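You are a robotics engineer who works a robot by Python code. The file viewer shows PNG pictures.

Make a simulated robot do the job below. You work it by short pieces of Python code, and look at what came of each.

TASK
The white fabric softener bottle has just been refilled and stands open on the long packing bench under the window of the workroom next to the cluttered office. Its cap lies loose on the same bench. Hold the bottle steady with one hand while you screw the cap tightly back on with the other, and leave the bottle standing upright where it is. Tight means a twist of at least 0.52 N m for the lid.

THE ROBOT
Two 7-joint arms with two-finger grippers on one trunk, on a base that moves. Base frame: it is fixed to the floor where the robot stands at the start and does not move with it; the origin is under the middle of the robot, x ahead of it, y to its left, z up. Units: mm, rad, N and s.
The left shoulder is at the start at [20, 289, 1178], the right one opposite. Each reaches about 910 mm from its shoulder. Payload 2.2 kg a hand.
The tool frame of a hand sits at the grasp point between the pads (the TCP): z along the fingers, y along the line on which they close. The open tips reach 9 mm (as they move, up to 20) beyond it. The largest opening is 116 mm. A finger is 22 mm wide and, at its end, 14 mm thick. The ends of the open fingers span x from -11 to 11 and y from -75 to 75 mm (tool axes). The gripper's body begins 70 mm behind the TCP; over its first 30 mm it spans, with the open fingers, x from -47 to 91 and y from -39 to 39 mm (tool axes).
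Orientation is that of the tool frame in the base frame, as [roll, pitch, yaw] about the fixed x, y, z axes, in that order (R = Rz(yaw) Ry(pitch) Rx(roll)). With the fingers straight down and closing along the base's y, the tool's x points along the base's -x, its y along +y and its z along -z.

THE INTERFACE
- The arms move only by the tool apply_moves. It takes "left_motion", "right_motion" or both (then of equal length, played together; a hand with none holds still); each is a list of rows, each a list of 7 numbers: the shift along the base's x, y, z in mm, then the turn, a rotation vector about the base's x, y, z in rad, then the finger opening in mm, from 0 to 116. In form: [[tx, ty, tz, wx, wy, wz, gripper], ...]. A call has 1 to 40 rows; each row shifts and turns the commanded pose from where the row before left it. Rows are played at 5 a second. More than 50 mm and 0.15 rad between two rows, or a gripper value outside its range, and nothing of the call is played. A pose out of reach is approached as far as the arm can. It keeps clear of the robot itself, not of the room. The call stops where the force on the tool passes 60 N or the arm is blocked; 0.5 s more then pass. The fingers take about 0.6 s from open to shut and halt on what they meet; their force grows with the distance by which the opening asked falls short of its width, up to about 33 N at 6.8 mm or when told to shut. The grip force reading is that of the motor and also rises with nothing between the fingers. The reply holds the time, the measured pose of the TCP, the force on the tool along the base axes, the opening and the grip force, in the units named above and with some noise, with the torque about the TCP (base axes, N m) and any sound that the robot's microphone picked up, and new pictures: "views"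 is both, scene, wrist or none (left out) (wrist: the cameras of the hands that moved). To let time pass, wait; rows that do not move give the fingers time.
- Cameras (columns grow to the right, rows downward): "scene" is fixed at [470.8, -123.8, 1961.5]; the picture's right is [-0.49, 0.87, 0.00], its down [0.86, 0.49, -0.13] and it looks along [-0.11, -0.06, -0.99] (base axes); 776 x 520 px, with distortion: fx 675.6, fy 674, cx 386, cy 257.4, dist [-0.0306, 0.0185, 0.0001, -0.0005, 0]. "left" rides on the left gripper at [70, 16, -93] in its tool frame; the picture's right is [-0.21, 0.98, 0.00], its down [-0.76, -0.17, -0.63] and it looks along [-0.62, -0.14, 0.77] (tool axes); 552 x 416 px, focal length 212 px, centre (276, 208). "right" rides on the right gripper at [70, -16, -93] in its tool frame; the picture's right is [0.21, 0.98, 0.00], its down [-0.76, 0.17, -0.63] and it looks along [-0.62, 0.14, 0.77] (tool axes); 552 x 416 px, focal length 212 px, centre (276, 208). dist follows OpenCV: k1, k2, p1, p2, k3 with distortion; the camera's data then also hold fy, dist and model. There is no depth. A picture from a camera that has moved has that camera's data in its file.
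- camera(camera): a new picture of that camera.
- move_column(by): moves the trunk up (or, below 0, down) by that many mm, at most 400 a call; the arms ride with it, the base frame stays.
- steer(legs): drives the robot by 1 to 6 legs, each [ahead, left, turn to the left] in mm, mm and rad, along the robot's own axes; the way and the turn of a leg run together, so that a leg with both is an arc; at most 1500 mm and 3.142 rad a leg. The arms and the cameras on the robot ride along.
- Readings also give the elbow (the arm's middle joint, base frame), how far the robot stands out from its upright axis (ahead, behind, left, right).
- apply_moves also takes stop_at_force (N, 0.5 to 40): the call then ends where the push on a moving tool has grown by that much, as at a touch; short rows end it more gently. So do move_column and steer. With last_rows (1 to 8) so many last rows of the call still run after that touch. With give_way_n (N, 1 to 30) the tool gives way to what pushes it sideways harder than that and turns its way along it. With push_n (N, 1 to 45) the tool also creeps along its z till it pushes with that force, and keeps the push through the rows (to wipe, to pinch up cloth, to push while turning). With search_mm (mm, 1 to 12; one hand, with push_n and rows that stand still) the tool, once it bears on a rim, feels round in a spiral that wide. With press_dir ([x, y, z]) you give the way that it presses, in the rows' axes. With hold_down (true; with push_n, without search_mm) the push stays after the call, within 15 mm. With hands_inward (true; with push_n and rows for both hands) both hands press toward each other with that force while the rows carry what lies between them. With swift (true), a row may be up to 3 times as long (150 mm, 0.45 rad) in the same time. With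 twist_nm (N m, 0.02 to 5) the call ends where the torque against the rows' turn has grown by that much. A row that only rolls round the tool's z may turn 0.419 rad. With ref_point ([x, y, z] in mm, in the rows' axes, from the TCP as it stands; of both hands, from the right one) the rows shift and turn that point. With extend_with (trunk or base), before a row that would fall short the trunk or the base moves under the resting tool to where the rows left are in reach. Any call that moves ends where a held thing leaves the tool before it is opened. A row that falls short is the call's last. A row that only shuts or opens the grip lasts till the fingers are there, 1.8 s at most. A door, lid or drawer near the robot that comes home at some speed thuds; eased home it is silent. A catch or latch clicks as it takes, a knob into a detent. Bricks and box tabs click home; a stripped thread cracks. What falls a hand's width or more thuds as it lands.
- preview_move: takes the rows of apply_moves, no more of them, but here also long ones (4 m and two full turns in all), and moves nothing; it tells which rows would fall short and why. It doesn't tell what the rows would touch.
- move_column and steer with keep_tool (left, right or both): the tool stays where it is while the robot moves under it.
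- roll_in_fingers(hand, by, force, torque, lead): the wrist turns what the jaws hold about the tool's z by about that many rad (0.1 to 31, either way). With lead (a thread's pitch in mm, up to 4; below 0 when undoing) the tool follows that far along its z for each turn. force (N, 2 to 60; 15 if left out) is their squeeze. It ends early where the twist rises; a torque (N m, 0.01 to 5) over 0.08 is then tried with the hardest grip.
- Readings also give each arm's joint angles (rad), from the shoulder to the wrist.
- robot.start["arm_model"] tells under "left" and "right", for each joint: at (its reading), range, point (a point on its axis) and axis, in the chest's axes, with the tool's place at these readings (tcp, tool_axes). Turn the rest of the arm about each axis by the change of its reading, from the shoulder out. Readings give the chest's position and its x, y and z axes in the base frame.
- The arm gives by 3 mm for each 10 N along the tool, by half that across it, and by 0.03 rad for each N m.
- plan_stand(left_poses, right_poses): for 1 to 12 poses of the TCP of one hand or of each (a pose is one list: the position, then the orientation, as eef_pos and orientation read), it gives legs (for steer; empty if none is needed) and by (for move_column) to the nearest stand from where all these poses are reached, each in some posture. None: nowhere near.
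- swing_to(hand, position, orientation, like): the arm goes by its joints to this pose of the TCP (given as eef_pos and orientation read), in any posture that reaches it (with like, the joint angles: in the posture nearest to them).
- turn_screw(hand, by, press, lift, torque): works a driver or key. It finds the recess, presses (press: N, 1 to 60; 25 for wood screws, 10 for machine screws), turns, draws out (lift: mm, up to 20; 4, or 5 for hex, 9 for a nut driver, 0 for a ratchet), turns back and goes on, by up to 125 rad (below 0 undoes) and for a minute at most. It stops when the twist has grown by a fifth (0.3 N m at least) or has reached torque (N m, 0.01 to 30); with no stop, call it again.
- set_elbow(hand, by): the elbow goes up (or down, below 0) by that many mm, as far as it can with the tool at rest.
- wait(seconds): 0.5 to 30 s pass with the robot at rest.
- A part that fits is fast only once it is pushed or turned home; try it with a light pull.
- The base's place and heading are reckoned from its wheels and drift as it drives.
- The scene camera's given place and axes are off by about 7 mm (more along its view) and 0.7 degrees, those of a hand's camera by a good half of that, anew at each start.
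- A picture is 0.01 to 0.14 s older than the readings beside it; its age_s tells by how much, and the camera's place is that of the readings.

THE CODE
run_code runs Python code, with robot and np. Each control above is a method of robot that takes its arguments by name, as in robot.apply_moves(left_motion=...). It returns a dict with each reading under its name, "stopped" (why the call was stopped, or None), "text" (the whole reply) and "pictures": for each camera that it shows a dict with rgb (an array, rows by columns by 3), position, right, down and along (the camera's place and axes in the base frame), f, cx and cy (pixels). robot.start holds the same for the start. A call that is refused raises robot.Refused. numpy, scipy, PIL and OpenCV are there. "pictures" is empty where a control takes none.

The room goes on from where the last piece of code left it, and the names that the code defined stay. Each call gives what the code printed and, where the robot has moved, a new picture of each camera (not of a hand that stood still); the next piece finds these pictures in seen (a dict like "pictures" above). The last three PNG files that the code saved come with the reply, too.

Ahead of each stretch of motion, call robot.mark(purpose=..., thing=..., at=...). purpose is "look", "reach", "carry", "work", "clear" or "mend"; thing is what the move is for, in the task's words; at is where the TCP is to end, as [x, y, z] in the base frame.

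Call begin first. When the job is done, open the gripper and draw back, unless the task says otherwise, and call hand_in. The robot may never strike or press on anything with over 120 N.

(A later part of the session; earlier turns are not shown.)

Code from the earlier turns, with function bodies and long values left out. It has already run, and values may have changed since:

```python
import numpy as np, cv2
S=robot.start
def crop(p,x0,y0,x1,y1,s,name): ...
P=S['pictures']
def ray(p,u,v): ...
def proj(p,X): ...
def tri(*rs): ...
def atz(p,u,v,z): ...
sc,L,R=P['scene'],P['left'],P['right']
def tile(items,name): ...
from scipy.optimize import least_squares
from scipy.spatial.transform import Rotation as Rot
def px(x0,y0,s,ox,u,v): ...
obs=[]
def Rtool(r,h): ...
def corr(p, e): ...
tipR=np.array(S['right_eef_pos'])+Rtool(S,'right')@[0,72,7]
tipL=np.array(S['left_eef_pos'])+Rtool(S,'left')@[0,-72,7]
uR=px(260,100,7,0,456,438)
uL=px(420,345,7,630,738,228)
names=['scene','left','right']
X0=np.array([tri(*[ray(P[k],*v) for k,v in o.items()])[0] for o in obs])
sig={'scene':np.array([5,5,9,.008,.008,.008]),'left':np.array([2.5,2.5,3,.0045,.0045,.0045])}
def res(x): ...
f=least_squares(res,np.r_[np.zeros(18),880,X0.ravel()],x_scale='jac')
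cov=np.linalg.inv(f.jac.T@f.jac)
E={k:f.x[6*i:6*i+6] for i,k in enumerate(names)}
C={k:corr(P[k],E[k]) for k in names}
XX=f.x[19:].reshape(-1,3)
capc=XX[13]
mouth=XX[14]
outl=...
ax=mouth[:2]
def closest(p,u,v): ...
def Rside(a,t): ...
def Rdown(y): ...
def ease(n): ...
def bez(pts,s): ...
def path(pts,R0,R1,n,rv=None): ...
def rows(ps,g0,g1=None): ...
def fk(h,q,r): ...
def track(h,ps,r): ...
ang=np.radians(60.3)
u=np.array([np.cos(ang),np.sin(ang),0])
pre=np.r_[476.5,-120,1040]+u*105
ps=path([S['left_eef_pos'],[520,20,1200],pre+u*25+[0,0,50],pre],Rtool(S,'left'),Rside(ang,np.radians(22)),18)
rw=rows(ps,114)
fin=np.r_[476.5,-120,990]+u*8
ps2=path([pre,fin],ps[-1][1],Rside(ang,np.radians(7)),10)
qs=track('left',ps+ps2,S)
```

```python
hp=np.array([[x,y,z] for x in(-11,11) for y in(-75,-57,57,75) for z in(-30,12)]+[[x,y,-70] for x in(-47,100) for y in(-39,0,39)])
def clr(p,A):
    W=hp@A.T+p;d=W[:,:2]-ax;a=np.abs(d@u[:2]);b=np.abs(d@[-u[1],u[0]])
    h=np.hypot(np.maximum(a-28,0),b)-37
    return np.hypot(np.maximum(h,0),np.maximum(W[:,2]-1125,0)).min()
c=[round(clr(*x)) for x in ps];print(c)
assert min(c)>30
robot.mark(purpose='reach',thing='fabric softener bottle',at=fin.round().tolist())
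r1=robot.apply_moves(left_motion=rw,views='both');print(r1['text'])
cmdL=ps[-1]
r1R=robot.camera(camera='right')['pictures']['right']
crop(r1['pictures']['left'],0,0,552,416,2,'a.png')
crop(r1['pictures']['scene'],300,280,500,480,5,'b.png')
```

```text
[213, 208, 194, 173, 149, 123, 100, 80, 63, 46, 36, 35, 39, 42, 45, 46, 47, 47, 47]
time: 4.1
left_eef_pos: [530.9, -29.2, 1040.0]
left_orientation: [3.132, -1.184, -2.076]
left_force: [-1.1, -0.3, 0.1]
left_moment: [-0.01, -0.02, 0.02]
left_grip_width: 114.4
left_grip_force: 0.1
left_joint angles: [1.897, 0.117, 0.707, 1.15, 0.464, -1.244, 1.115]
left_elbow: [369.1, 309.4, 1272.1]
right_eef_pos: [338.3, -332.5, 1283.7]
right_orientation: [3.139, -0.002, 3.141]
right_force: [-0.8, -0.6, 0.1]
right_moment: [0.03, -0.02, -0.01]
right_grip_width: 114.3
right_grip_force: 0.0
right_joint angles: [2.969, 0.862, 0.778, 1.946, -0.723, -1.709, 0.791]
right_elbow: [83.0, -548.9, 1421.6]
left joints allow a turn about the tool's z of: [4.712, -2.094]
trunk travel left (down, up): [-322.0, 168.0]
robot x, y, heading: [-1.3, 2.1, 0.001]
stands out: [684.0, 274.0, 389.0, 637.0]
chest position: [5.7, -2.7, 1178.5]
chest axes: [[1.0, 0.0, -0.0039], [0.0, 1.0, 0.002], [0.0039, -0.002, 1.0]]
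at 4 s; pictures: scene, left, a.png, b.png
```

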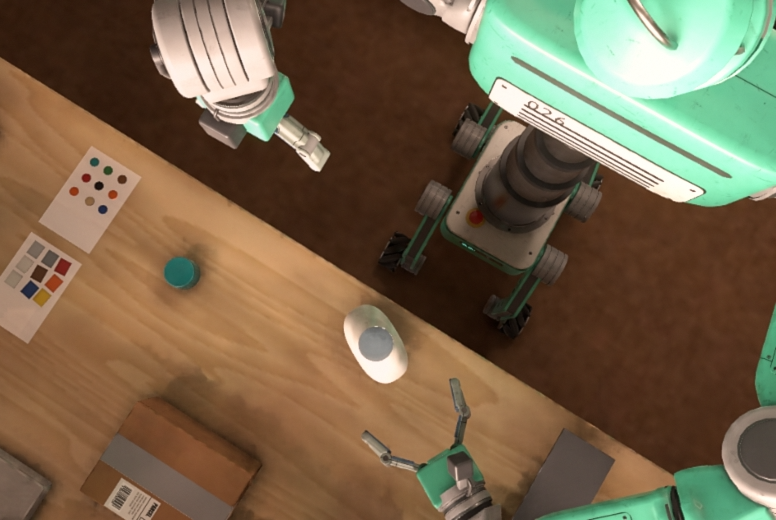

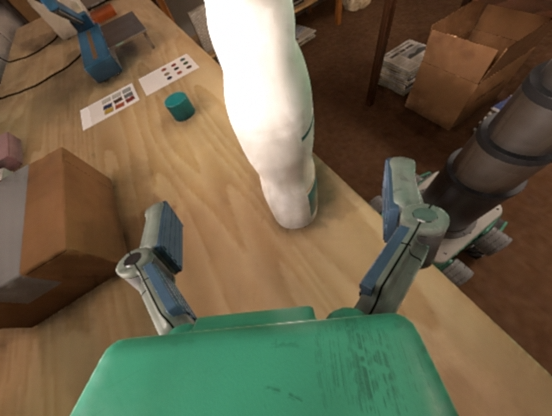

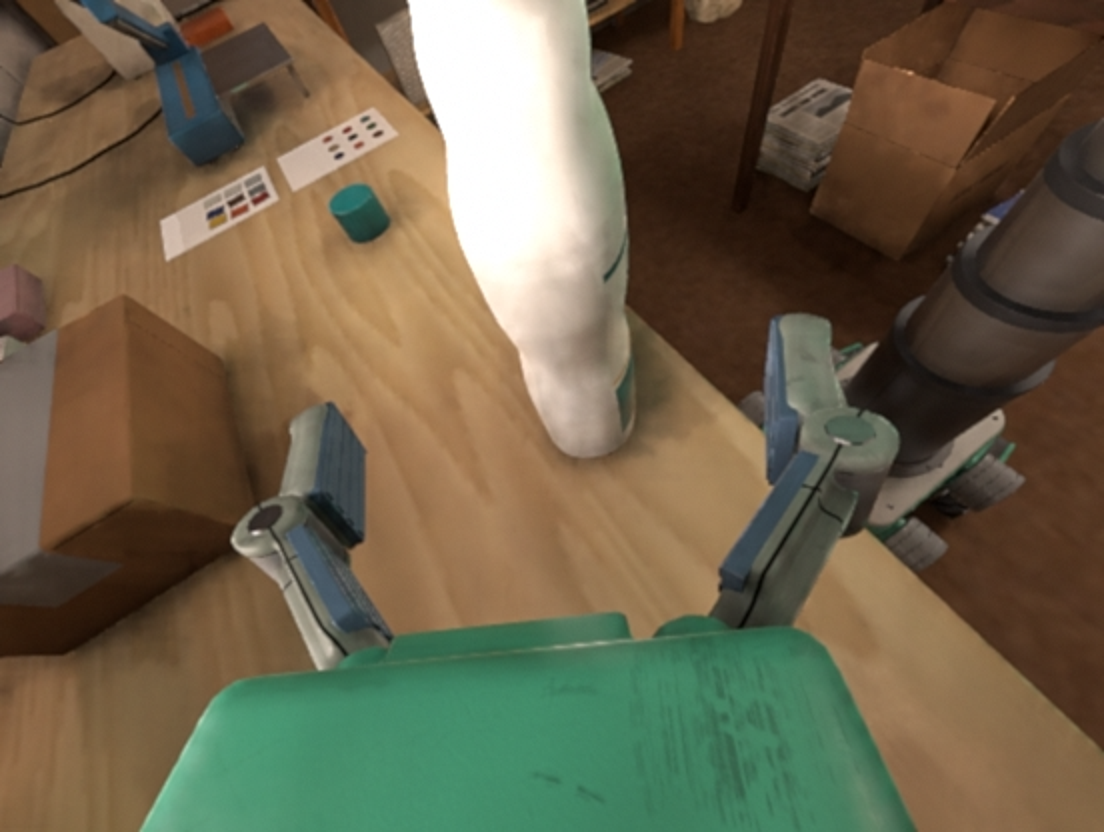

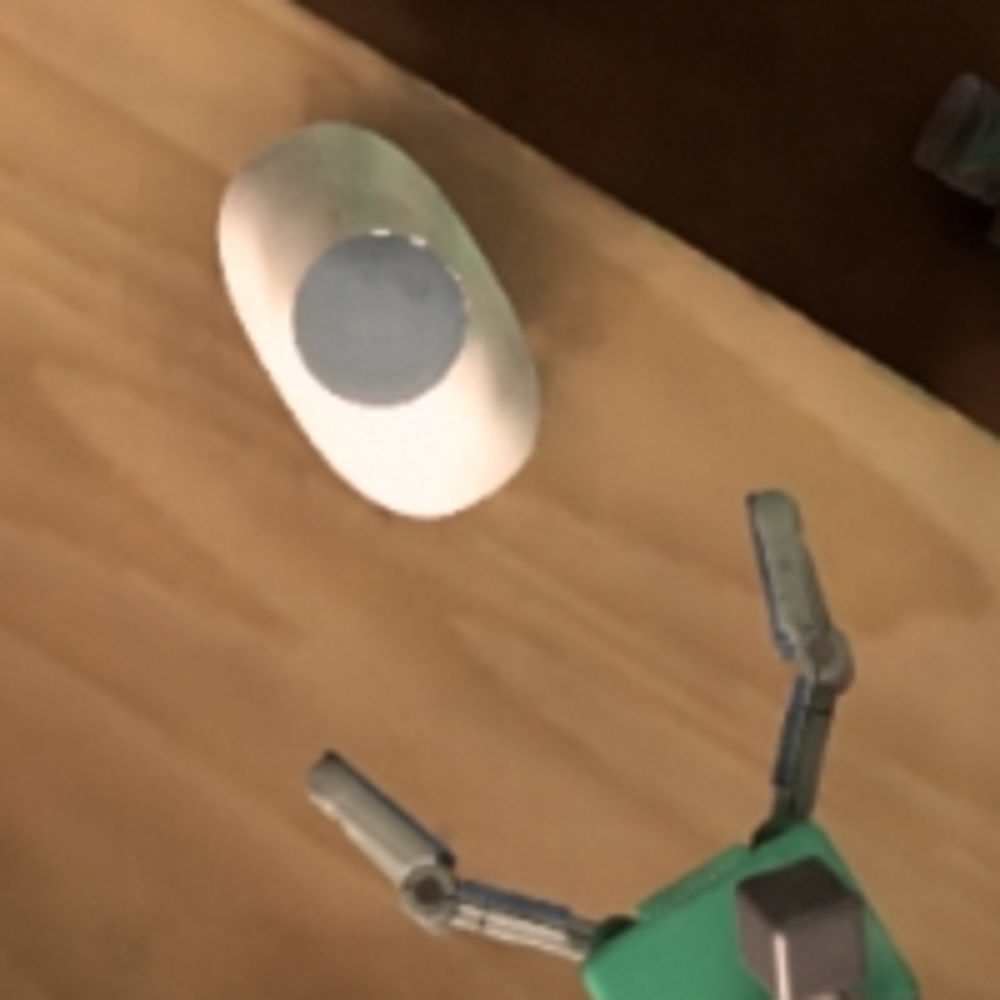

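```python
L1=corr(r1['pictures']['left'],E['left'])
a=atz(C['scene'],*px(300,280,5,0,750,494),1036);b=atz(C['scene'],*px(300,280,5,0,333,752),1036)
print(a,b,(a+b)/2,np.linalg.norm(a-b),np.degrees(np.arctan2(*(a-b)[1::-1])),np.array(r1['left_eef_pos'])+Rtool(r1,'left')@[0,0,9])
v=np.array([-u[1],u[0],0])
def onplane(p,uu,vv,off=0):
    o,d=ray(p,uu,vv);t=((np.r_[ax,0]+u*off-o)@u)/(d@u);X=o+t*d;return round(X[2]),round(float((X-np.r_[ax,0])@v),1)
le=[(410,5),(415,50),(430,100),(445,145),(450,205),(470,270),(495,315),(520,355),(528,395),(550,440)]
re=[(586,5),(590,60),(605,110),(622,175),(629,240),(626,300),(633,350),(636,400)]
print([onplane(L1,x/2-.5,y/2-.5,12) for x,y in le]);print([onplane(L1,x/2-.5,y/2-.5,12) for x,y in re])
print('bottom',atz(L1,590/2-.5,458/2-.5,880)-np.r_[ax,0])
print('cap',proj(L1,capc)*2+1, tri(ray(L1,352/2-.5,199/2-.5),ray(C['right'],*obs[13]['right'])))
tile([(r1['pictures']['left'],130,45,210,130,10),(r1R,310,125,470,245,5)],'a.png')
```

```text
[ 467.826   -9.333 1036.   ] [ 583.1    -73.407 1036.   ] [ 525.463  -41.37  1036.   ] 131.88504189234524 150.93284718757548 [ 526.791  -36.452 1036.605]
[(1101, -20.1), (1092, -23.3), (1079, -24.6), (1066, -25.5), (1045, -32.6), (1014, -36.5), (984, -34.7), (948, -31.0), (905, -37.1), (833, -36.7)]
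[(1091, 25.6), (1079, 25.2), (1064, 28.4), (1041, 32.7), (1012, 34.2), (976, 31.3), (934, 33.6), (876, 34.0)]
bottom [ 28.744  44.264 880.   ]
cap [[348.925 197.659]] (array([ 532.1, -441.9,  911.7]), [1.3, 1.3])
at 4 s; pictures: a.png
```

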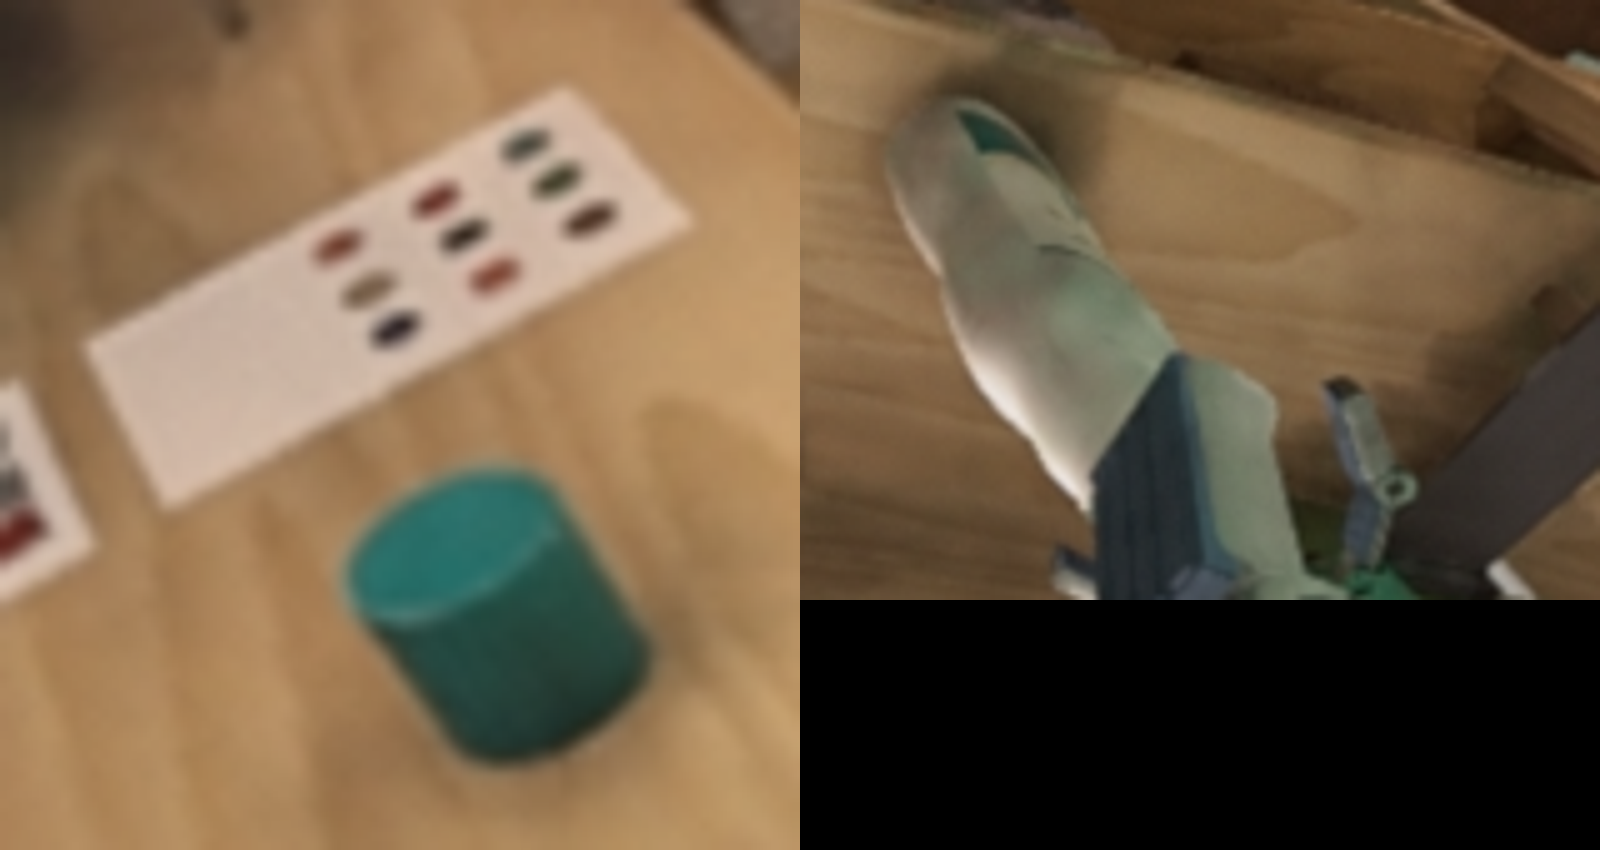

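```python
fin=np.r_[476.5,-120,1002]+u*6
p0=np.array(r1['left_eef_pos'])
ps2=path([p0,(p0+fin)/2+[0,0,-10],fin],Rtool(r1,'left'),Rside(ang,np.radians(7)),10)
rw=rows(ps2,114,92)+[[0,0,0,0,0,0,g] for g in (82,74,68,62,56,56,56)]
robot.mark(purpose='reach',thing='fabric softener bottle',at=fin.round().tolist())
r2=robot.apply_moves(left_motion=rw,views='both');print(r2['text'])
crop(r2['pictures']['scene'],300,280,500,480,5,'b.png')
```

```text
time: 8.4
left_eef_pos: [478.0, -115.2, 1000.3]
left_orientation: [-3.094, -1.453, -2.137]
left_force: [0.0, 2.4, 2.0]
left_mean force: [-0.33, 0.66, 1.06]
left_moment: [-0.05, -0.03, 0.03]
left_grip_width: 61.8
left_grip_force: 31.9
left_joint angles: [1.696, 0.051, 0.85, 1.182, 0.593, -1.148, 0.969]
left_elbow: [383.4, 282.9, 1204.7]
right_eef_pos: [338.1, -332.1, 1283.7]
right_orientation: [3.139, -0.002, 3.141]
right_force: [0.0, 0.1, -0.4]
right_mean force: [-0.08, 0.07, -0.06]
right_moment: [0.01, -0.01, -0.01]
right_grip_width: 114.3
right_grip_force: 0.1
right_joint angles: [2.967, 0.86, 0.778, 1.946, -0.723, -1.709, 0.791]
right_elbow: [88.3, -551.3, 1426.7]
left joints allow a turn about the tool's z of: [4.712, -2.269]
trunk travel left (down, up): [-322.0, 168.0]
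robot x, y, heading: [-1.3, 2.1, 0.001]
stands out: [644.0, 274.0, 362.0, 637.0]
chest position: [5.2, -2.5, 1178.5]
chest axes: [[1.0, 0.0, -0.0035], [0.0, 1.0, 0.0018], [0.0035, -0.0018, 1.0]]
at 8 s; pictures: scene, left, b.png
```

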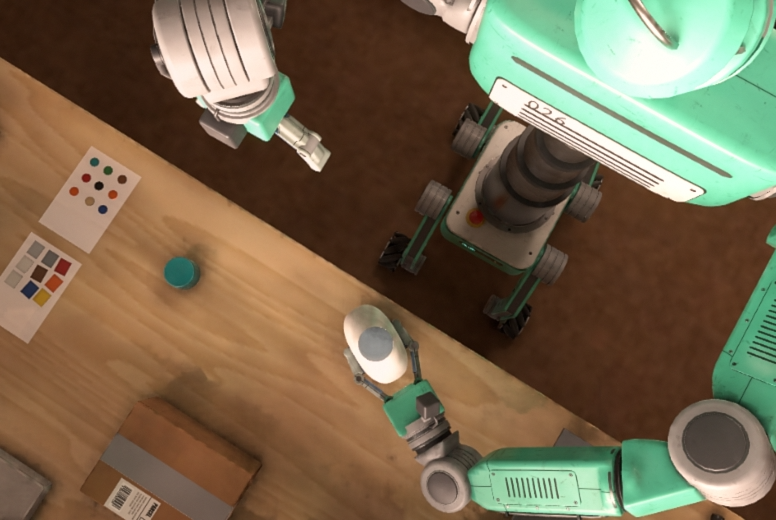

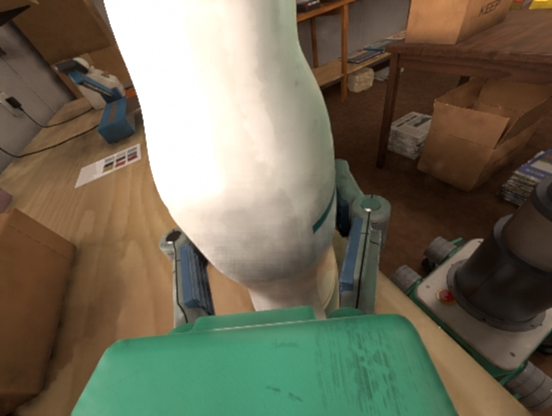

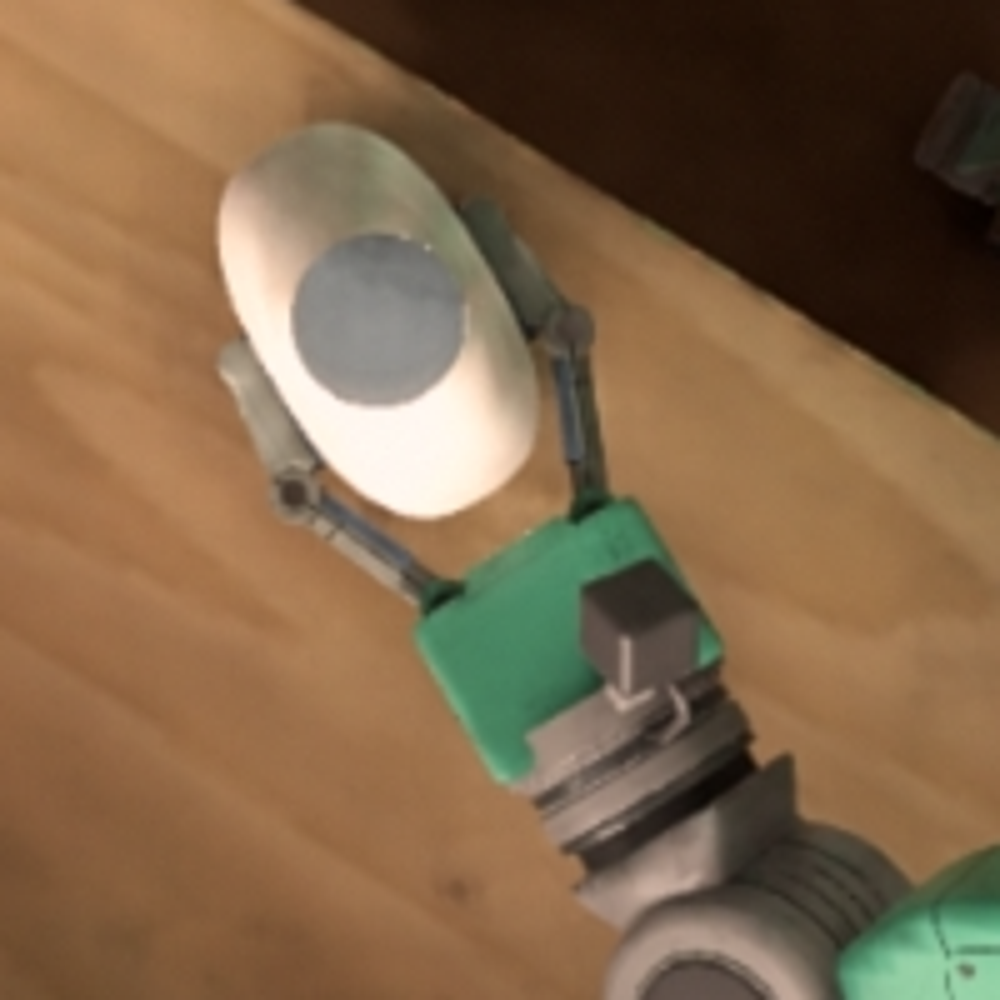

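```python
p0=np.array(r2['right_eef_pos']);pc=np.array([532.5,-442,975.])
ps=path([p0,[450,-400,1220],pc+[0,0,90],pc],Rtool(r2,'right'),Rdown(1.8),18)
rw=rows(ps,114,80);print(np.abs(np.array(rw)).max(0))
psb=path([pc,pc+[0,0,250],[476,-120,1250],[476,-120,1130]],Rdown(1.8),Rdown(3.4),18)
qs=track('right',ps+psb,r2)
for i in (0,9,18,28,37):print(qs[i],fk('right',qs[i],r2)[2][[3,5]].round().tolist())
t=robot.preview_move(right_motion=rw+rows(psb,80))['text'];print(t)
assert 'every row is in reach' in t
robot.mark(purpose='reach',thing='cap',at=[533,-442,906])
r3=robot.apply_moves(right_motion=rw,views='both');print(r3['text'])
crop(r3['pictures']['right'],150,100,400,300,4,'a.png')
```

```text
[ 19.999  11.637  23.767   0.      0.      0.122 112.111]
[ 2.958  0.865  0.773  1.945 -0.73  -1.702  0.785] [[90.0, -551.0, 1424.0], [338.0, -333.0, 1491.0]]
[ 2.491  0.946  0.78   1.733 -1.087 -1.519 -0.332] [[179.0, -570.0, 1350.0], [477.0, -413.0, 1347.0]]
[ 2.102  0.935  0.8    1.597 -1.257 -1.249 -1.309] [[235.0, -567.0, 1280.0], [532.0, -442.0, 1183.0]]
[ 2.33   0.693  1.082  1.612 -1.011 -1.595 -1.817] [[248.0, -499.0, 1374.0], [504.0, -281.0, 1399.0]]
[ 2.156  0.435  1.242  1.699 -1.055 -1.457 -2.255] [[313.0, -414.0, 1361.0], [476.0, -120.0, 1338.0]]
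every row is in reach
time: 13.0
left_eef_pos: [478.0, -115.3, 1000.3]
left_orientation: [-3.094, -1.453, -2.137]
left_force: [-0.4, 1.7, 3.1]
left_moment: [-0.11, -0.04, 0.02]
left_grip_width: 62.4
left_grip_force: 31.8
left_joint angles: [1.696, 0.052, 0.85, 1.187, 0.593, -1.147, 0.965]
left_elbow: [382.6, 284.7, 1204.8]
right_eef_pos: [530.1, -443.2, 978.6]
right_orientation: [-3.137, 0.002, -1.342]
right_force: [0.5, 0.0, 0.9]
right_moment: [-0.01, -0.02, 0.04]
right_grip_width: 78.6
right_grip_force: 0.0
right_joint angles: [2.091, 0.967, 0.857, 1.625, -1.292, -1.286, -1.285]
right_elbow: [226.9, -573.4, 1273.7]
right joints allow a turn about the tool's z of: [5.76, -1.745]
trunk travel left (down, up): [-322.0, 168.0]
robot x, y, heading: [-1.3, 2.1, 0.001]
stands out: [644.0, 274.0, 363.0, 658.0]
chest position: [4.7, -3.0, 1177.7]
chest axes: [[1.0, 0.0, -0.0043], [0.0, 1.0, 0.0021], [0.0043, -0.0021, 1.0]]
at 13 s; pictures: scene, right, a.png
```

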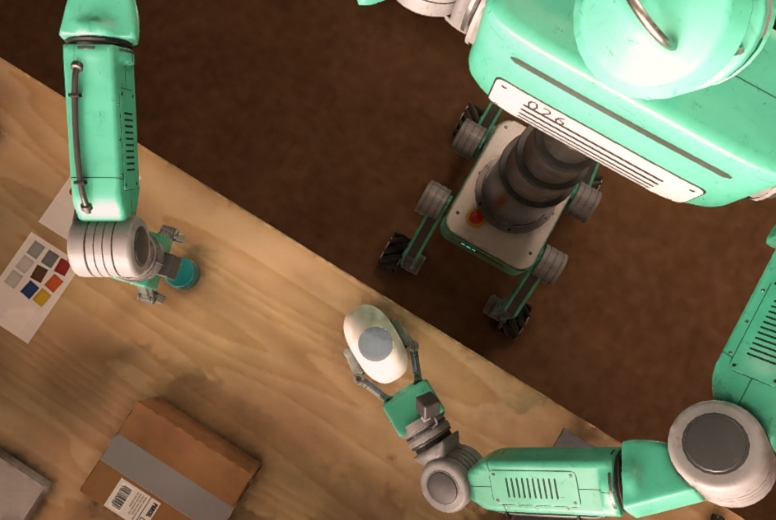

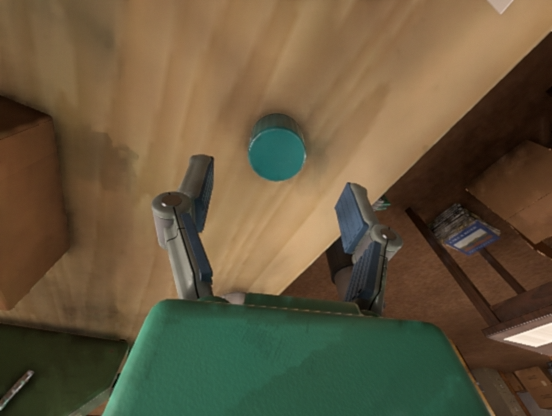

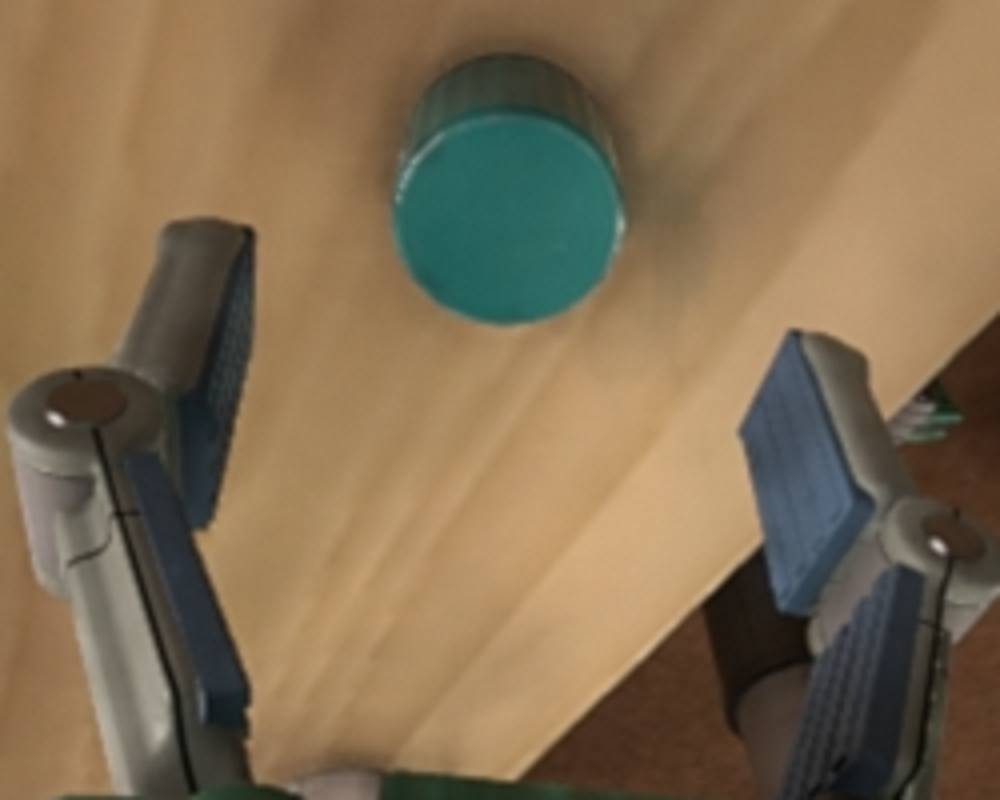

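```python
R3=corr(r3['pictures']['right'],E['right'])
def circ(p,pts,z):
    W=np.array([atz(p,*a,z)[:2] for a in pts]);A=np.c_[2*W,np.ones(len(W))];s=np.linalg.lstsq(A,(W**2).sum(1),rcond=None)[0]
    r=np.sqrt(s[2]+s[:2]@s[:2]);return s[:2].round(1),round(2*r,1),round(float(np.std(np.linalg.norm(W-s[:2],axis=1))),2)
top=[px(150,100,4,0,*a) for a in [(392,215),(402,170),(440,128),(505,109),(570,125),(610,165),(625,220),(610,268),(570,308),(508,325),(445,308),(405,265)]]
bot=[px(150,100,4,0,*a) for a in [(413,112),(435,83),(470,61),(508,54),(550,62),(585,85),(606,118)]]
for z in (905,910,913,916,920):print(z,circ(R3,top,z),circ(r3['pictures']['right'],top,z))
for z in (870,875,880,885):print(z,circ(R3,bot,z))
cc=proj(R3,np.r_[circ(R3,top,913)[0],913])[0]
print(tri(ray(R3,*cc),ray(C['right'],*obs[13]['right'])),tri(ray(R3,*cc),ray(C['right'],*obs[13]['right']),ray(L1,*px(130,45,10,0,452,545)),ray(C['left'],*obs[13]['left'])))
# finger tips in tool frame
def toolcam(p,r,h):
    A=Rtool(r,h);q=dict(p);q['position']=A.T@(np.array(p['position'])-r[h+'_eef_pos'])
    for k in('right','down','along'):q[k]=A.T@np.array(p[k])
    return q
def atx(p,uu,vv,x):
    o,d=ray(p,uu,vv);return o+d*(x-o[0])/d[0]
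for cam in (R3,r3['pictures']['right']):
    T=toolcam(cam,r3,'right');print(T['position'])
    print(atx(T,*px(150,100,4,0,255,230),11),atx(T,*px(150,100,4,0,790,330),11),atx(T,*px(150,100,4,0,739,432),-11),atx(T,*px(150,100,4,0,254,325),-11))
```

```text
905 (array([ 528.4, -435.1]), np.float64(49.5), 0.11) (array([ 528.4, -435.2]), np.float64(49.1), 0.11)
910 (array([ 529.4, -437.3]), np.float64(48.1), 0.11) (array([ 529.4, -437.4]), np.float64(47.6), 0.11)
913 (array([ 530. , -438.6]), np.float64(47.2), 0.11) (array([ 530. , -438.7]), np.float64(46.7), 0.11)
916 (array([ 530.7, -439.9]), np.float64(46.3), 0.11) (array([ 530.6, -440. ]), np.float64(45.8), 0.1)
920 (array([ 531.5, -441.6]), np.float64(45.1), 0.1) (array([ 531.4, -441.7]), np.float64(44.6), 0.1)
870 (array([ 528.1, -434.5]), np.float64(52.0), 0.06)
875 (array([ 528.9, -436.3]), np.float64(50.7), 0.06)
880 (array([ 529.8, -438.1]), np.float64(49.4), 0.06)
885 (array([ 530.6, -439.9]), np.float64(48.1), 0.06)
(array([ 530.6, -440.9,  917.4]), [0.5, 0.5]) (array([ 531.7, -440.5,  914.3]), [1.8, 1.4, 1.9, 0.8])
[ 70.535 -17.622 -94.775]
[ 11.    -40.496  15.223] [11.    40.325 16.431] [-11.     41.338  18.154] [-11.    -42.006  24.166]
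[ 69.643 -17.229 -93.361]
[ 11.    -39.913  15.281] [11.    39.962 16.767] [-11.     41.167  18.852] [-11.    -41.481  24.566]
at 13 s; pictures: none, as the robot has not moved
```

```python
p0=np.array(r3['right_eef_pos']);pg=np.array([530.7,-440.3,910.])
ps=path([p0,pg+[0,0,30],pg],Rtool(r3,'right'),Rdown(1.8),7)
rw=rows(ps,80,64)+[[0,0,0,0,0,0,g] for g in (56,48,42,35,35,35)]
robot.mark(purpose='reach',thing='cap',at=pg.round().tolist())
r4=robot.apply_moves(right_motion=rw,views='both');print(r4['text'])
crop(r4['pictures']['right'],175,130,375,310,5,'a.png')
```

```text
time: 16.7
left_eef_pos: [478.0, -115.4, 1000.3]
left_orientation: [-3.093, -1.451, -2.134]
left_force: [-1.1, 2.9, 2.7]
left_mean force: [-0.34, 2.05, 2.97]
left_moment: [-0.06, -0.03, 0.01]
left_grip_width: 62.4
left_grip_force: 32.1
left_joint angles: [1.696, 0.052, 0.85, 1.185, 0.593, -1.147, 0.965]
left_elbow: [382.6, 284.7, 1204.8]
right_eef_pos: [531.4, -438.7, 909.6]
right_orientation: [3.14, 0.0, -1.341]
right_force: [0.1, -0.3, -0.4]
right_mean force: [0.02, 0.02, 0.44]
right_moment: [0.0, 0.02, 0.0]
right_grip_width: 46.7
right_grip_force: 31.2
right_joint angles: [1.957, 0.946, 0.845, 1.607, -1.347, -1.164, -1.267]
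right_elbow: [244.9, -571.6, 1245.7]
right joints allow a turn about the tool's z of: [5.76, -1.745]
trunk travel left (down, up): [-322.0, 168.0]
robot x, y, heading: [-1.3, 2.1, 0.001]
stands out: [644.0, 274.0, 363.0, 654.0]
chest position: [4.7, -3.0, 1178.0]
chest axes: [[1.0, 0.0, -0.0044], [0.0, 1.0, 0.0021], [0.0044, -0.0021, 1.0]]
at 17 s; pictures: scene, right, a.png
```

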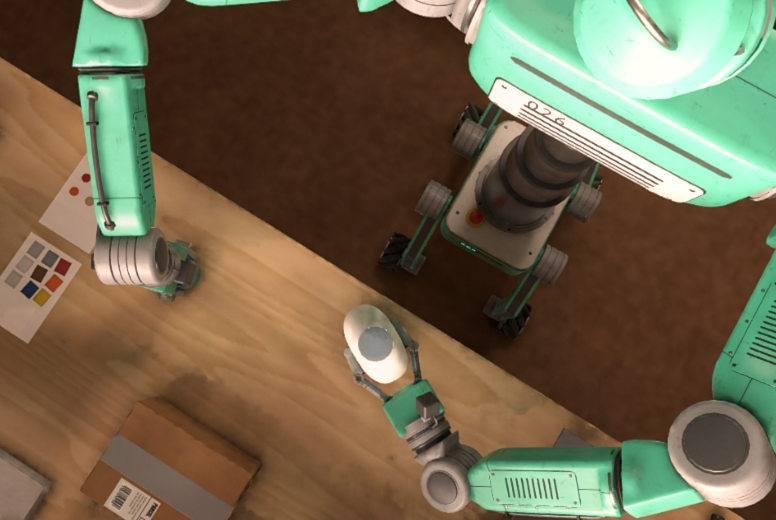

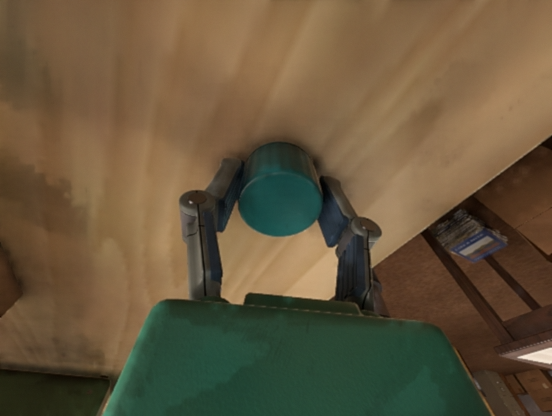

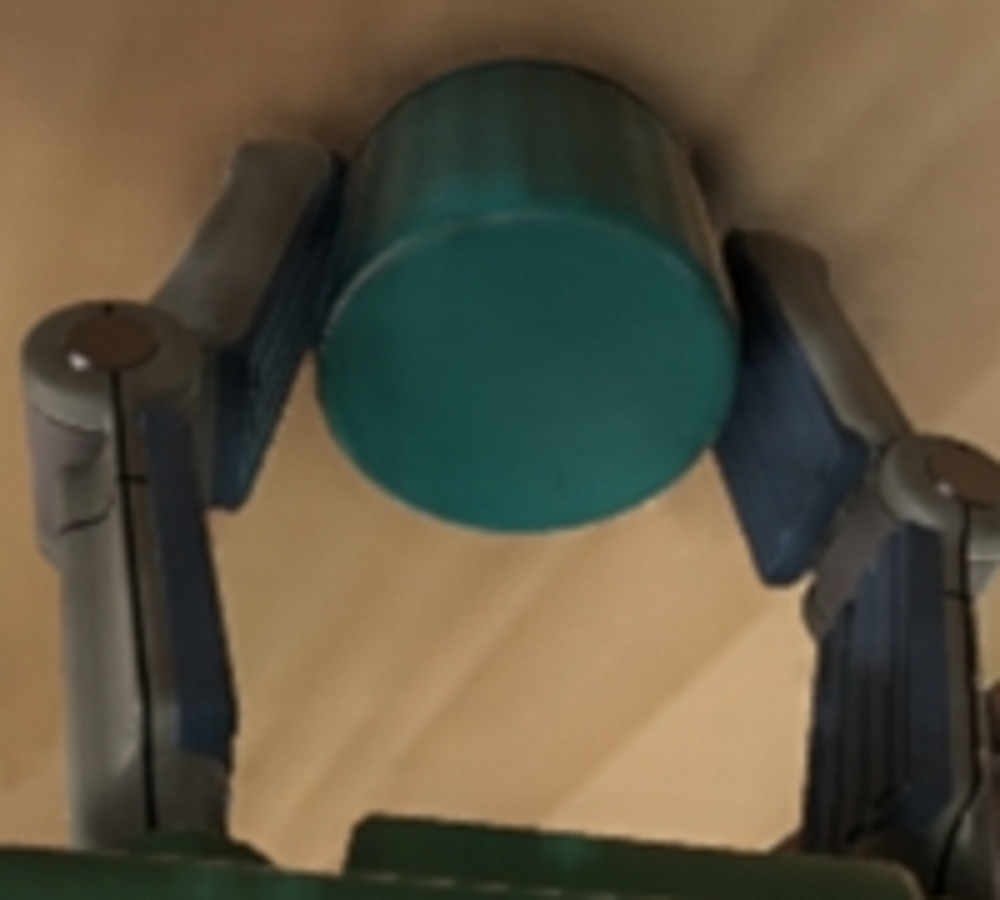

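```python
R4=corr(r4['pictures']['right'],E['right']);T4=toolcam(R4,r4,'right');T4n=toolcam(r4['pictures']['right'],r4,'right')
top4=[px(175,130,5,0,*a) for a in [(318,370),(335,305),(385,252),(450,220),(530,210),(610,221),(680,256),(725,310),(739,370),(718,440),(670,490),(600,524),(525,534),(440,520),(375,484),(332,430)]]
bot4=[px(175,130,5,0,*a) for a in [(365,137),(400,100),(450,71),(520,58),(590,72),(645,104),(685,150)]]
for z in (-10,-8,-6,-4,-2,0):print(z,circ(T4,top4,z),circ(T4n,top4,z),circ(R4,top4,909.6-z),circ(R3,top,909.6-z))
for z in (24,27,30,33):print(z,circ(T4,bot4,z))
for T in (T4,T4n):print(atx(T,*px(175,130,5,0,345,157),11),atx(T,*px(175,130,5,0,725,235),11))
```

```text
-10 (array([5.9, 2.1]), np.float64(42.9), 0.1) (array([6.3, 2.1]), np.float64(42.1), 0.1) (array([ 530.7, -444.9]), np.float64(43.0), 0.1) (array([ 531.4, -441.5]), np.float64(45.2), 0.1)
-8 (array([4.3, 2.5]), np.float64(44.0), 0.1) (array([4.7, 2.5]), np.float64(43.2), 0.1) (array([ 529.9, -443.4]), np.float64(44.0), 0.1) (array([ 531. , -440.6]), np.float64(45.8), 0.1)
-6 (array([2.7, 2.9]), np.float64(45.0), 0.1) (array([3.1, 2.9]), np.float64(44.2), 0.11) (array([ 529.2, -442. ]), np.float64(45.0), 0.11) (array([ 530.6, -439.7]), np.float64(46.4), 0.11)
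-4 (array([1.1, 3.3]), np.float64(46.0), 0.11) (array([1.6, 3.3]), np.float64(45.2), 0.11) (array([ 528.4, -440.5]), np.float64(46.0), 0.11) (array([ 530.2, -438.8]), np.float64(47.0), 0.11)
-2 (array([-0.5,  3.7]), np.float64(47.0), 0.11) (array([-0. ,  3.7]), np.float64(46.2), 0.11) (array([ 527.7, -439. ]), np.float64(47.0), 0.11) (array([ 529.8, -438. ]), np.float64(47.6), 0.11)
0 (array([-2.1,  4.1]), np.float64(48.0), 0.11) (array([-1.6,  4.1]), np.float64(47.2), 0.11) (array([ 526.9, -437.6]), np.float64(48.0), 0.11) (array([ 529.3, -437.1]), np.float64(48.2), 0.11)
24 (array([4.2, 1.9]), np.float64(46.2), 0.1)
27 (array([2.4, 2.4]), np.float64(47.4), 0.11)
30 (array([0.7, 2.8]), np.float64(48.5), 0.11)
33 (array([-1.1,  3.2]), np.float64(49.7), 0.11)
[ 11.    -21.234  22.364] [11.    26.932 21.42 ]
[ 11.    -20.875  22.473] [11.    26.758 21.711]
at 17 s; pictures: none, as the robot has not moved
```

```python
p0=np.array(r4['right_eef_pos']);YAW=3.9
pa=np.array([476,-120,1198.])-32*Rdown(YAW)[:,0]
ps=path([p0,p0+[0,0,200],[450,-300,1235],pa],Rtool(r4,'right'),Rdown(YAW),22)
rw=rows(ps,35);print(np.abs(np.array(rw)).max(0));print([p.round().tolist() for p,_ in ps[::2]])
t=robot.preview_move(right_motion=rw)['text'];print(t)
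assert 'every row is in reach' in t
robot.mark(purpose='carry',thing='cap',at=[476,-120,1140])
r5=robot.apply_moves(right_motion=rw,views='both');print(r5['text'])
crop(r5['pictures']['right'],175,60,375,260,5,'a.png')
```

```text
[ 6.643 24.282 28.307  0.     0.     0.116 35.   ]
[[531.0, -439.0, 910.0], [531.0, -438.0, 928.0], [528.0, -433.0, 975.0], [521.0, -419.0, 1031.0], [510.0, -397.0, 1082.0], [498.0, -367.0, 1124.0], [484.0, -331.0, 1159.0], [472.0, -289.0, 1184.0], [462.0, -243.0, 1200.0], [455.0, -195.0, 1204.0], [453.0, -157.0, 1201.0], [453.0, -142.0, 1198.0]]
every row is in reach
time: 21.4
left_eef_pos: [478.0, -115.4, 1000.3]
left_orientation: [-3.089, -1.452, -2.141]
left_force: [-0.9, 1.5, 3.1]
left_moment: [-0.01, -0.08, 0.0]
left_grip_width: 62.4
left_grip_force: 31.6
left_joint angles: [1.696, 0.049, 0.85, 1.183, 0.595, -1.145, 0.969]
left_elbow: [384.3, 283.3, 1202.5]
right_eef_pos: [452.0, -142.0, 1197.8]
right_orientation: [3.141, 0.003, 0.758]
right_force: [-0.6, 0.6, 0.3]
right_moment: [0.03, 0.0, 0.03]
right_grip_width: 46.7
right_grip_force: 30.9
right_joint angles: [2.231, 0.503, 1.354, 1.716, -0.995, -1.613, -2.738]
right_elbow: [289.9, -439.9, 1377.4]
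right joints allow a turn about the tool's z of: [6.283, -0.349]
trunk travel left (down, up): [-322.0, 168.0]
robot x, y, heading: [-1.3, 2.1, 0.001]
stands out: [644.0, 274.0, 363.0, 510.0]
chest position: [5.0, -1.4, 1177.0]
chest axes: [[1.0, 0.0, -0.0045], [0.0, 1.0, 0.0005], [0.0045, -0.0005, 1.0]]
at 21 s; pictures: scene, right, a.png
```

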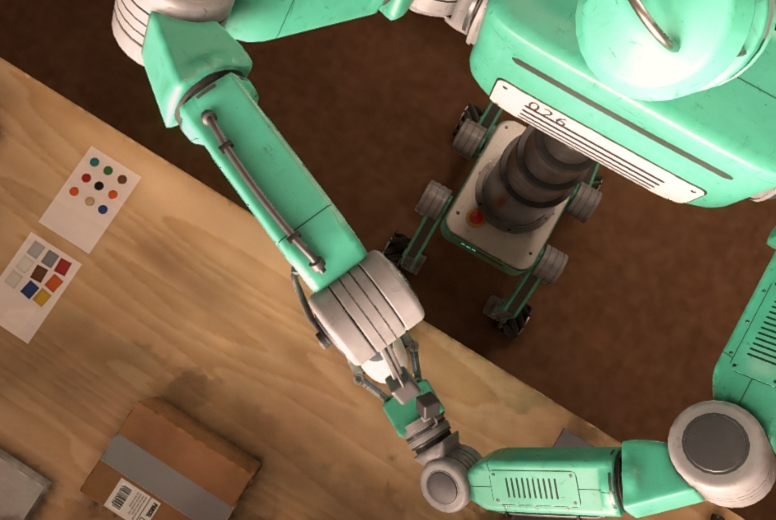

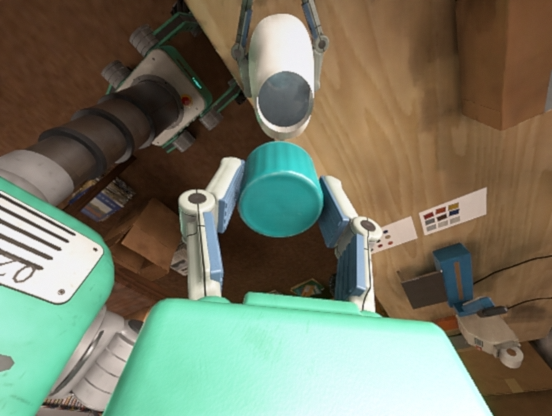

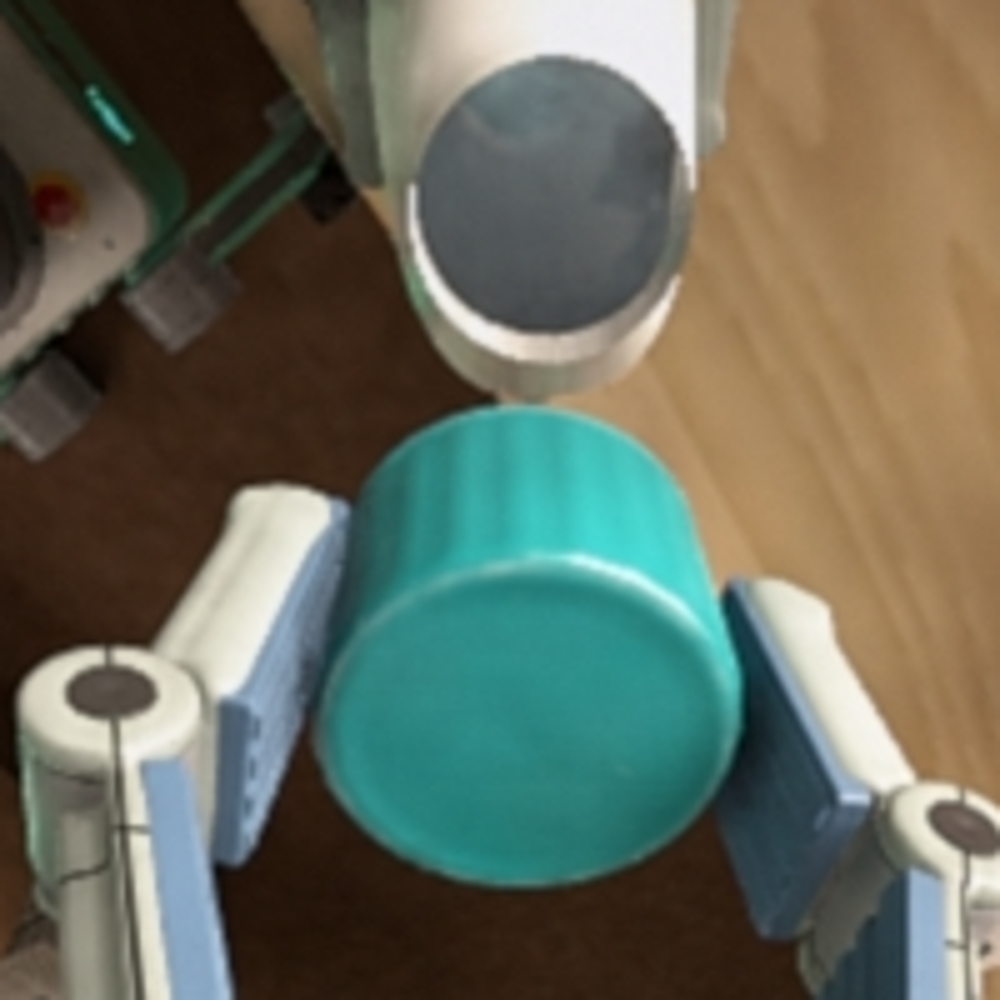

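```python
ims=[r5['pictures']['right']['rgb'].astype(float)]+[robot.camera(camera='right')['pictures']['right']['rgb'].astype(float) for _ in range(4)]
R5=corr(r5['pictures']['right'],E['right']);R5['rgb']=np.mean(ims,0).astype(np.uint8)
crop(R5,240,60,330,150,11,'a.png')
T5=toolcam(R5,r5,'right');T3=toolcam(R3,r3,'right');T0=toolcam(C['right'],S,'right')
print('knuckles',atx(T0,133.5,207.5,12),atx(T0,416,247.5,12))
print('knuckles',atx(T3,*px(150,100,4,0,86,403),12),atx(T3,*px(150,100,4,0,951,540),12))
print('knuckles',atx(T5,*px(175,60,5,0,111,692),12),atx(T5,*px(175,60,5,0,965,829),12))
print('tips',atx(T5,*px(175,60,5,0,349,504),11),atx(T5,*px(175,60,5,0,730,580),11))
tile([(C['left'],160,95,220,150,10),(r2['pictures']['scene'],350,318,402,370,11)],'b.png')
```

```text
knuckles [ 12.    -59.053 -34.443] [ 12.     60.815 -32.288]
knuckles [ 12.    -47.288 -27.949] [ 12.     47.493 -27.34 ]
knuckles [ 12.    -39.124 -22.265] [ 12.     40.402 -21.545]
tips [ 11.    -23.649  21.271] [11.    24.333 20.863]
at 21 s; pictures: a.png, b.png
```

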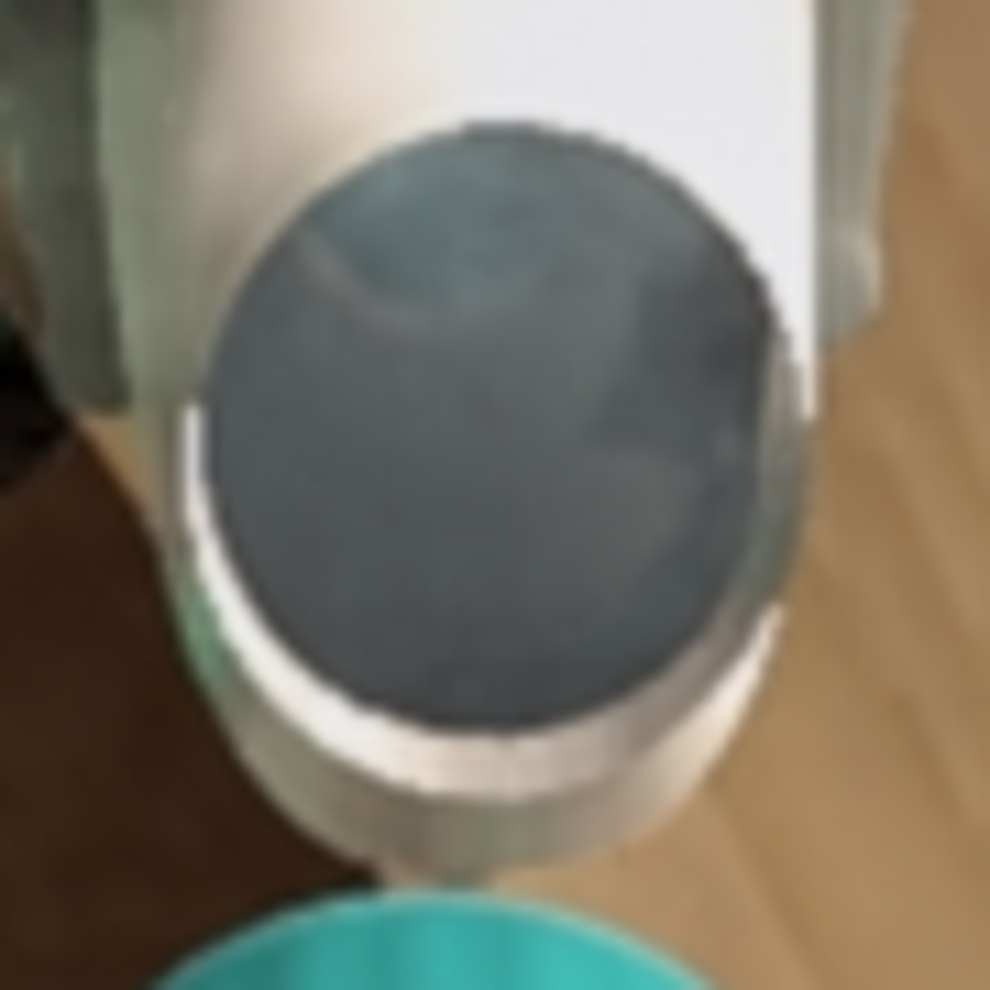

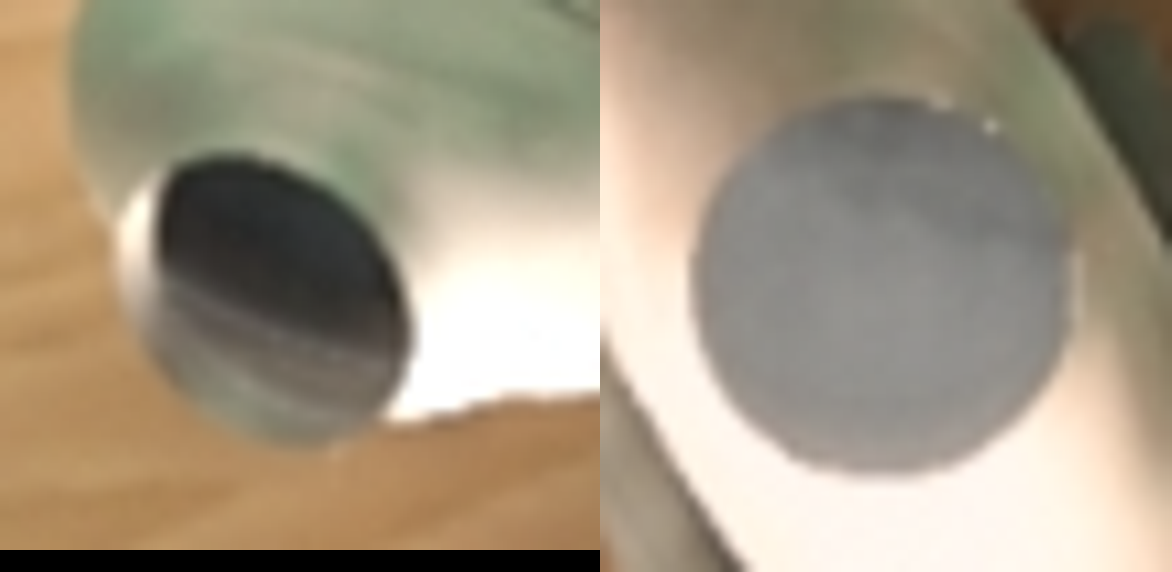

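```python
for r in (S,r3,r4,r5):
    T=toolcam(r['pictures']['right'],r,'right');print(T['position'],T['right'],T['down'],T['along'])
rim=[px(240,60,11,0,*a) for a in [(500,120),(400,141),(300,205),(225,305),(183,420),(190,540),(240,660),(340,755),(480,800),(620,765),(720,690),(780,600),(808,470),(785,330),(720,215),(620,145)]]
top5=[px(175,60,5,0,*a) for a in [(314,730),(335,655),(385,600),(450,565),(530,553),(610,563),(680,598),(725,655),(741,720),(720,790),(670,843),(600,877),(525,887),(440,873),(375,837),(330,785)]]
bot5=[px(175,60,5,0,*a) for a in [(365,485),(400,447),(450,418),(520,405),(590,418),(645,450),(685,498)]]
sp=[px(350,318,11,600,*a) for a in [(691,285),(745,150),(882,93),(1020,150),(1075,285),(1018,422),(882,478),(746,422)]]
lp=[px(160,95,10,0,*a) for a in [(230,150),(310,175),(380,240),(415,330),(385,420),(310,452),(220,420),(150,345),(118,250),(155,175)]]
for z in (1108,1112,1116,1120,1124):print(z,circ(R5,rim,z),circ(T5,rim,1197.8-z),circ(C['scene'],sp,z),circ(C['left'],lp,z))
for z in (-6,-4,-2,0):print(z,circ(T5,top5,z))
for z in (24,27,30,33):print(z,circ(T5,bot5,z))
```

```text
[ 71.278 -17.586 -94.168] [ 0.214  0.977 -0.   ] [-0.755  0.166 -0.634] [-0.619  0.136  0.773]
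[ 69.643 -17.229 -93.361] [0.215 0.977 0.   ] [-0.756  0.166 -0.633] [-0.618  0.136  0.774]
[ 72.254 -14.581 -93.023] [ 0.216  0.976 -0.   ] [-0.755  0.167 -0.634] [-0.619  0.137  0.773]
[ 70.83  -17.314 -93.623] [ 0.214  0.977 -0.001] [-0.758  0.166 -0.631] [-0.616  0.136  0.776]
1108 (array([ 473.6, -119.5]), np.float64(45.4), 0.14) (array([31.4, -1.5]), np.float64(45.4), 0.14) (array([ 476.1, -120. ]), np.float64(43.8), 0.05) (array([ 479.1, -123.9]), np.float64(44.3), 0.51)
1112 (array([ 474. , -118.7]), np.float64(44.4), 0.14) (array([32.2, -1.9]), np.float64(44.4), 0.14) (array([ 476.1, -120. ]), np.float64(43.6), 0.05) (array([ 478.2, -122. ]), np.float64(43.7), 0.51)
1116 (array([ 474.4, -117.8]), np.float64(43.4), 0.14) (array([33.1, -2.2]), np.float64(43.4), 0.14) (array([ 476.1, -120. ]), np.float64(43.4), 0.05) (array([ 477.3, -120.1]), np.float64(43.2), 0.5)
1120 (array([ 474.8, -116.9]), np.float64(42.4), 0.13) (array([34. , -2.6]), np.float64(42.4), 0.14) (array([ 476., -120.]), np.float64(43.2), 0.05) (array([ 476.4, -118.2]), np.float64(42.7), 0.49)
1124 (array([ 475.2, -116.1]), np.float64(41.4), 0.13) (array([34.9, -2.9]), np.float64(41.4), 0.13) (array([ 476., -120.]), np.float64(43.0), 0.05) (array([ 475.5, -116.3]), np.float64(42.2), 0.49)
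-6 (array([1.5, 0.1]), np.float64(45.9), 0.12)
-4 (array([-0.1,  0.5]), np.float64(46.9), 0.12)
-2 (array([-1.7,  0.9]), np.float64(47.9), 0.12)
0 (array([-3.3,  1.3]), np.float64(49.0), 0.13)
24 (array([ 3.6, -1. ]), np.float64(46.0), 0.06)
27 (array([ 1.9, -0.6]), np.float64(47.2), 0.06)
30 (array([ 0.2, -0.1]), np.float64(48.3), 0.06)
33 (array([-1.5,  0.3]), np.float64(49.5), 0.07)
at 21 s; pictures: none, as the robot has not moved
```

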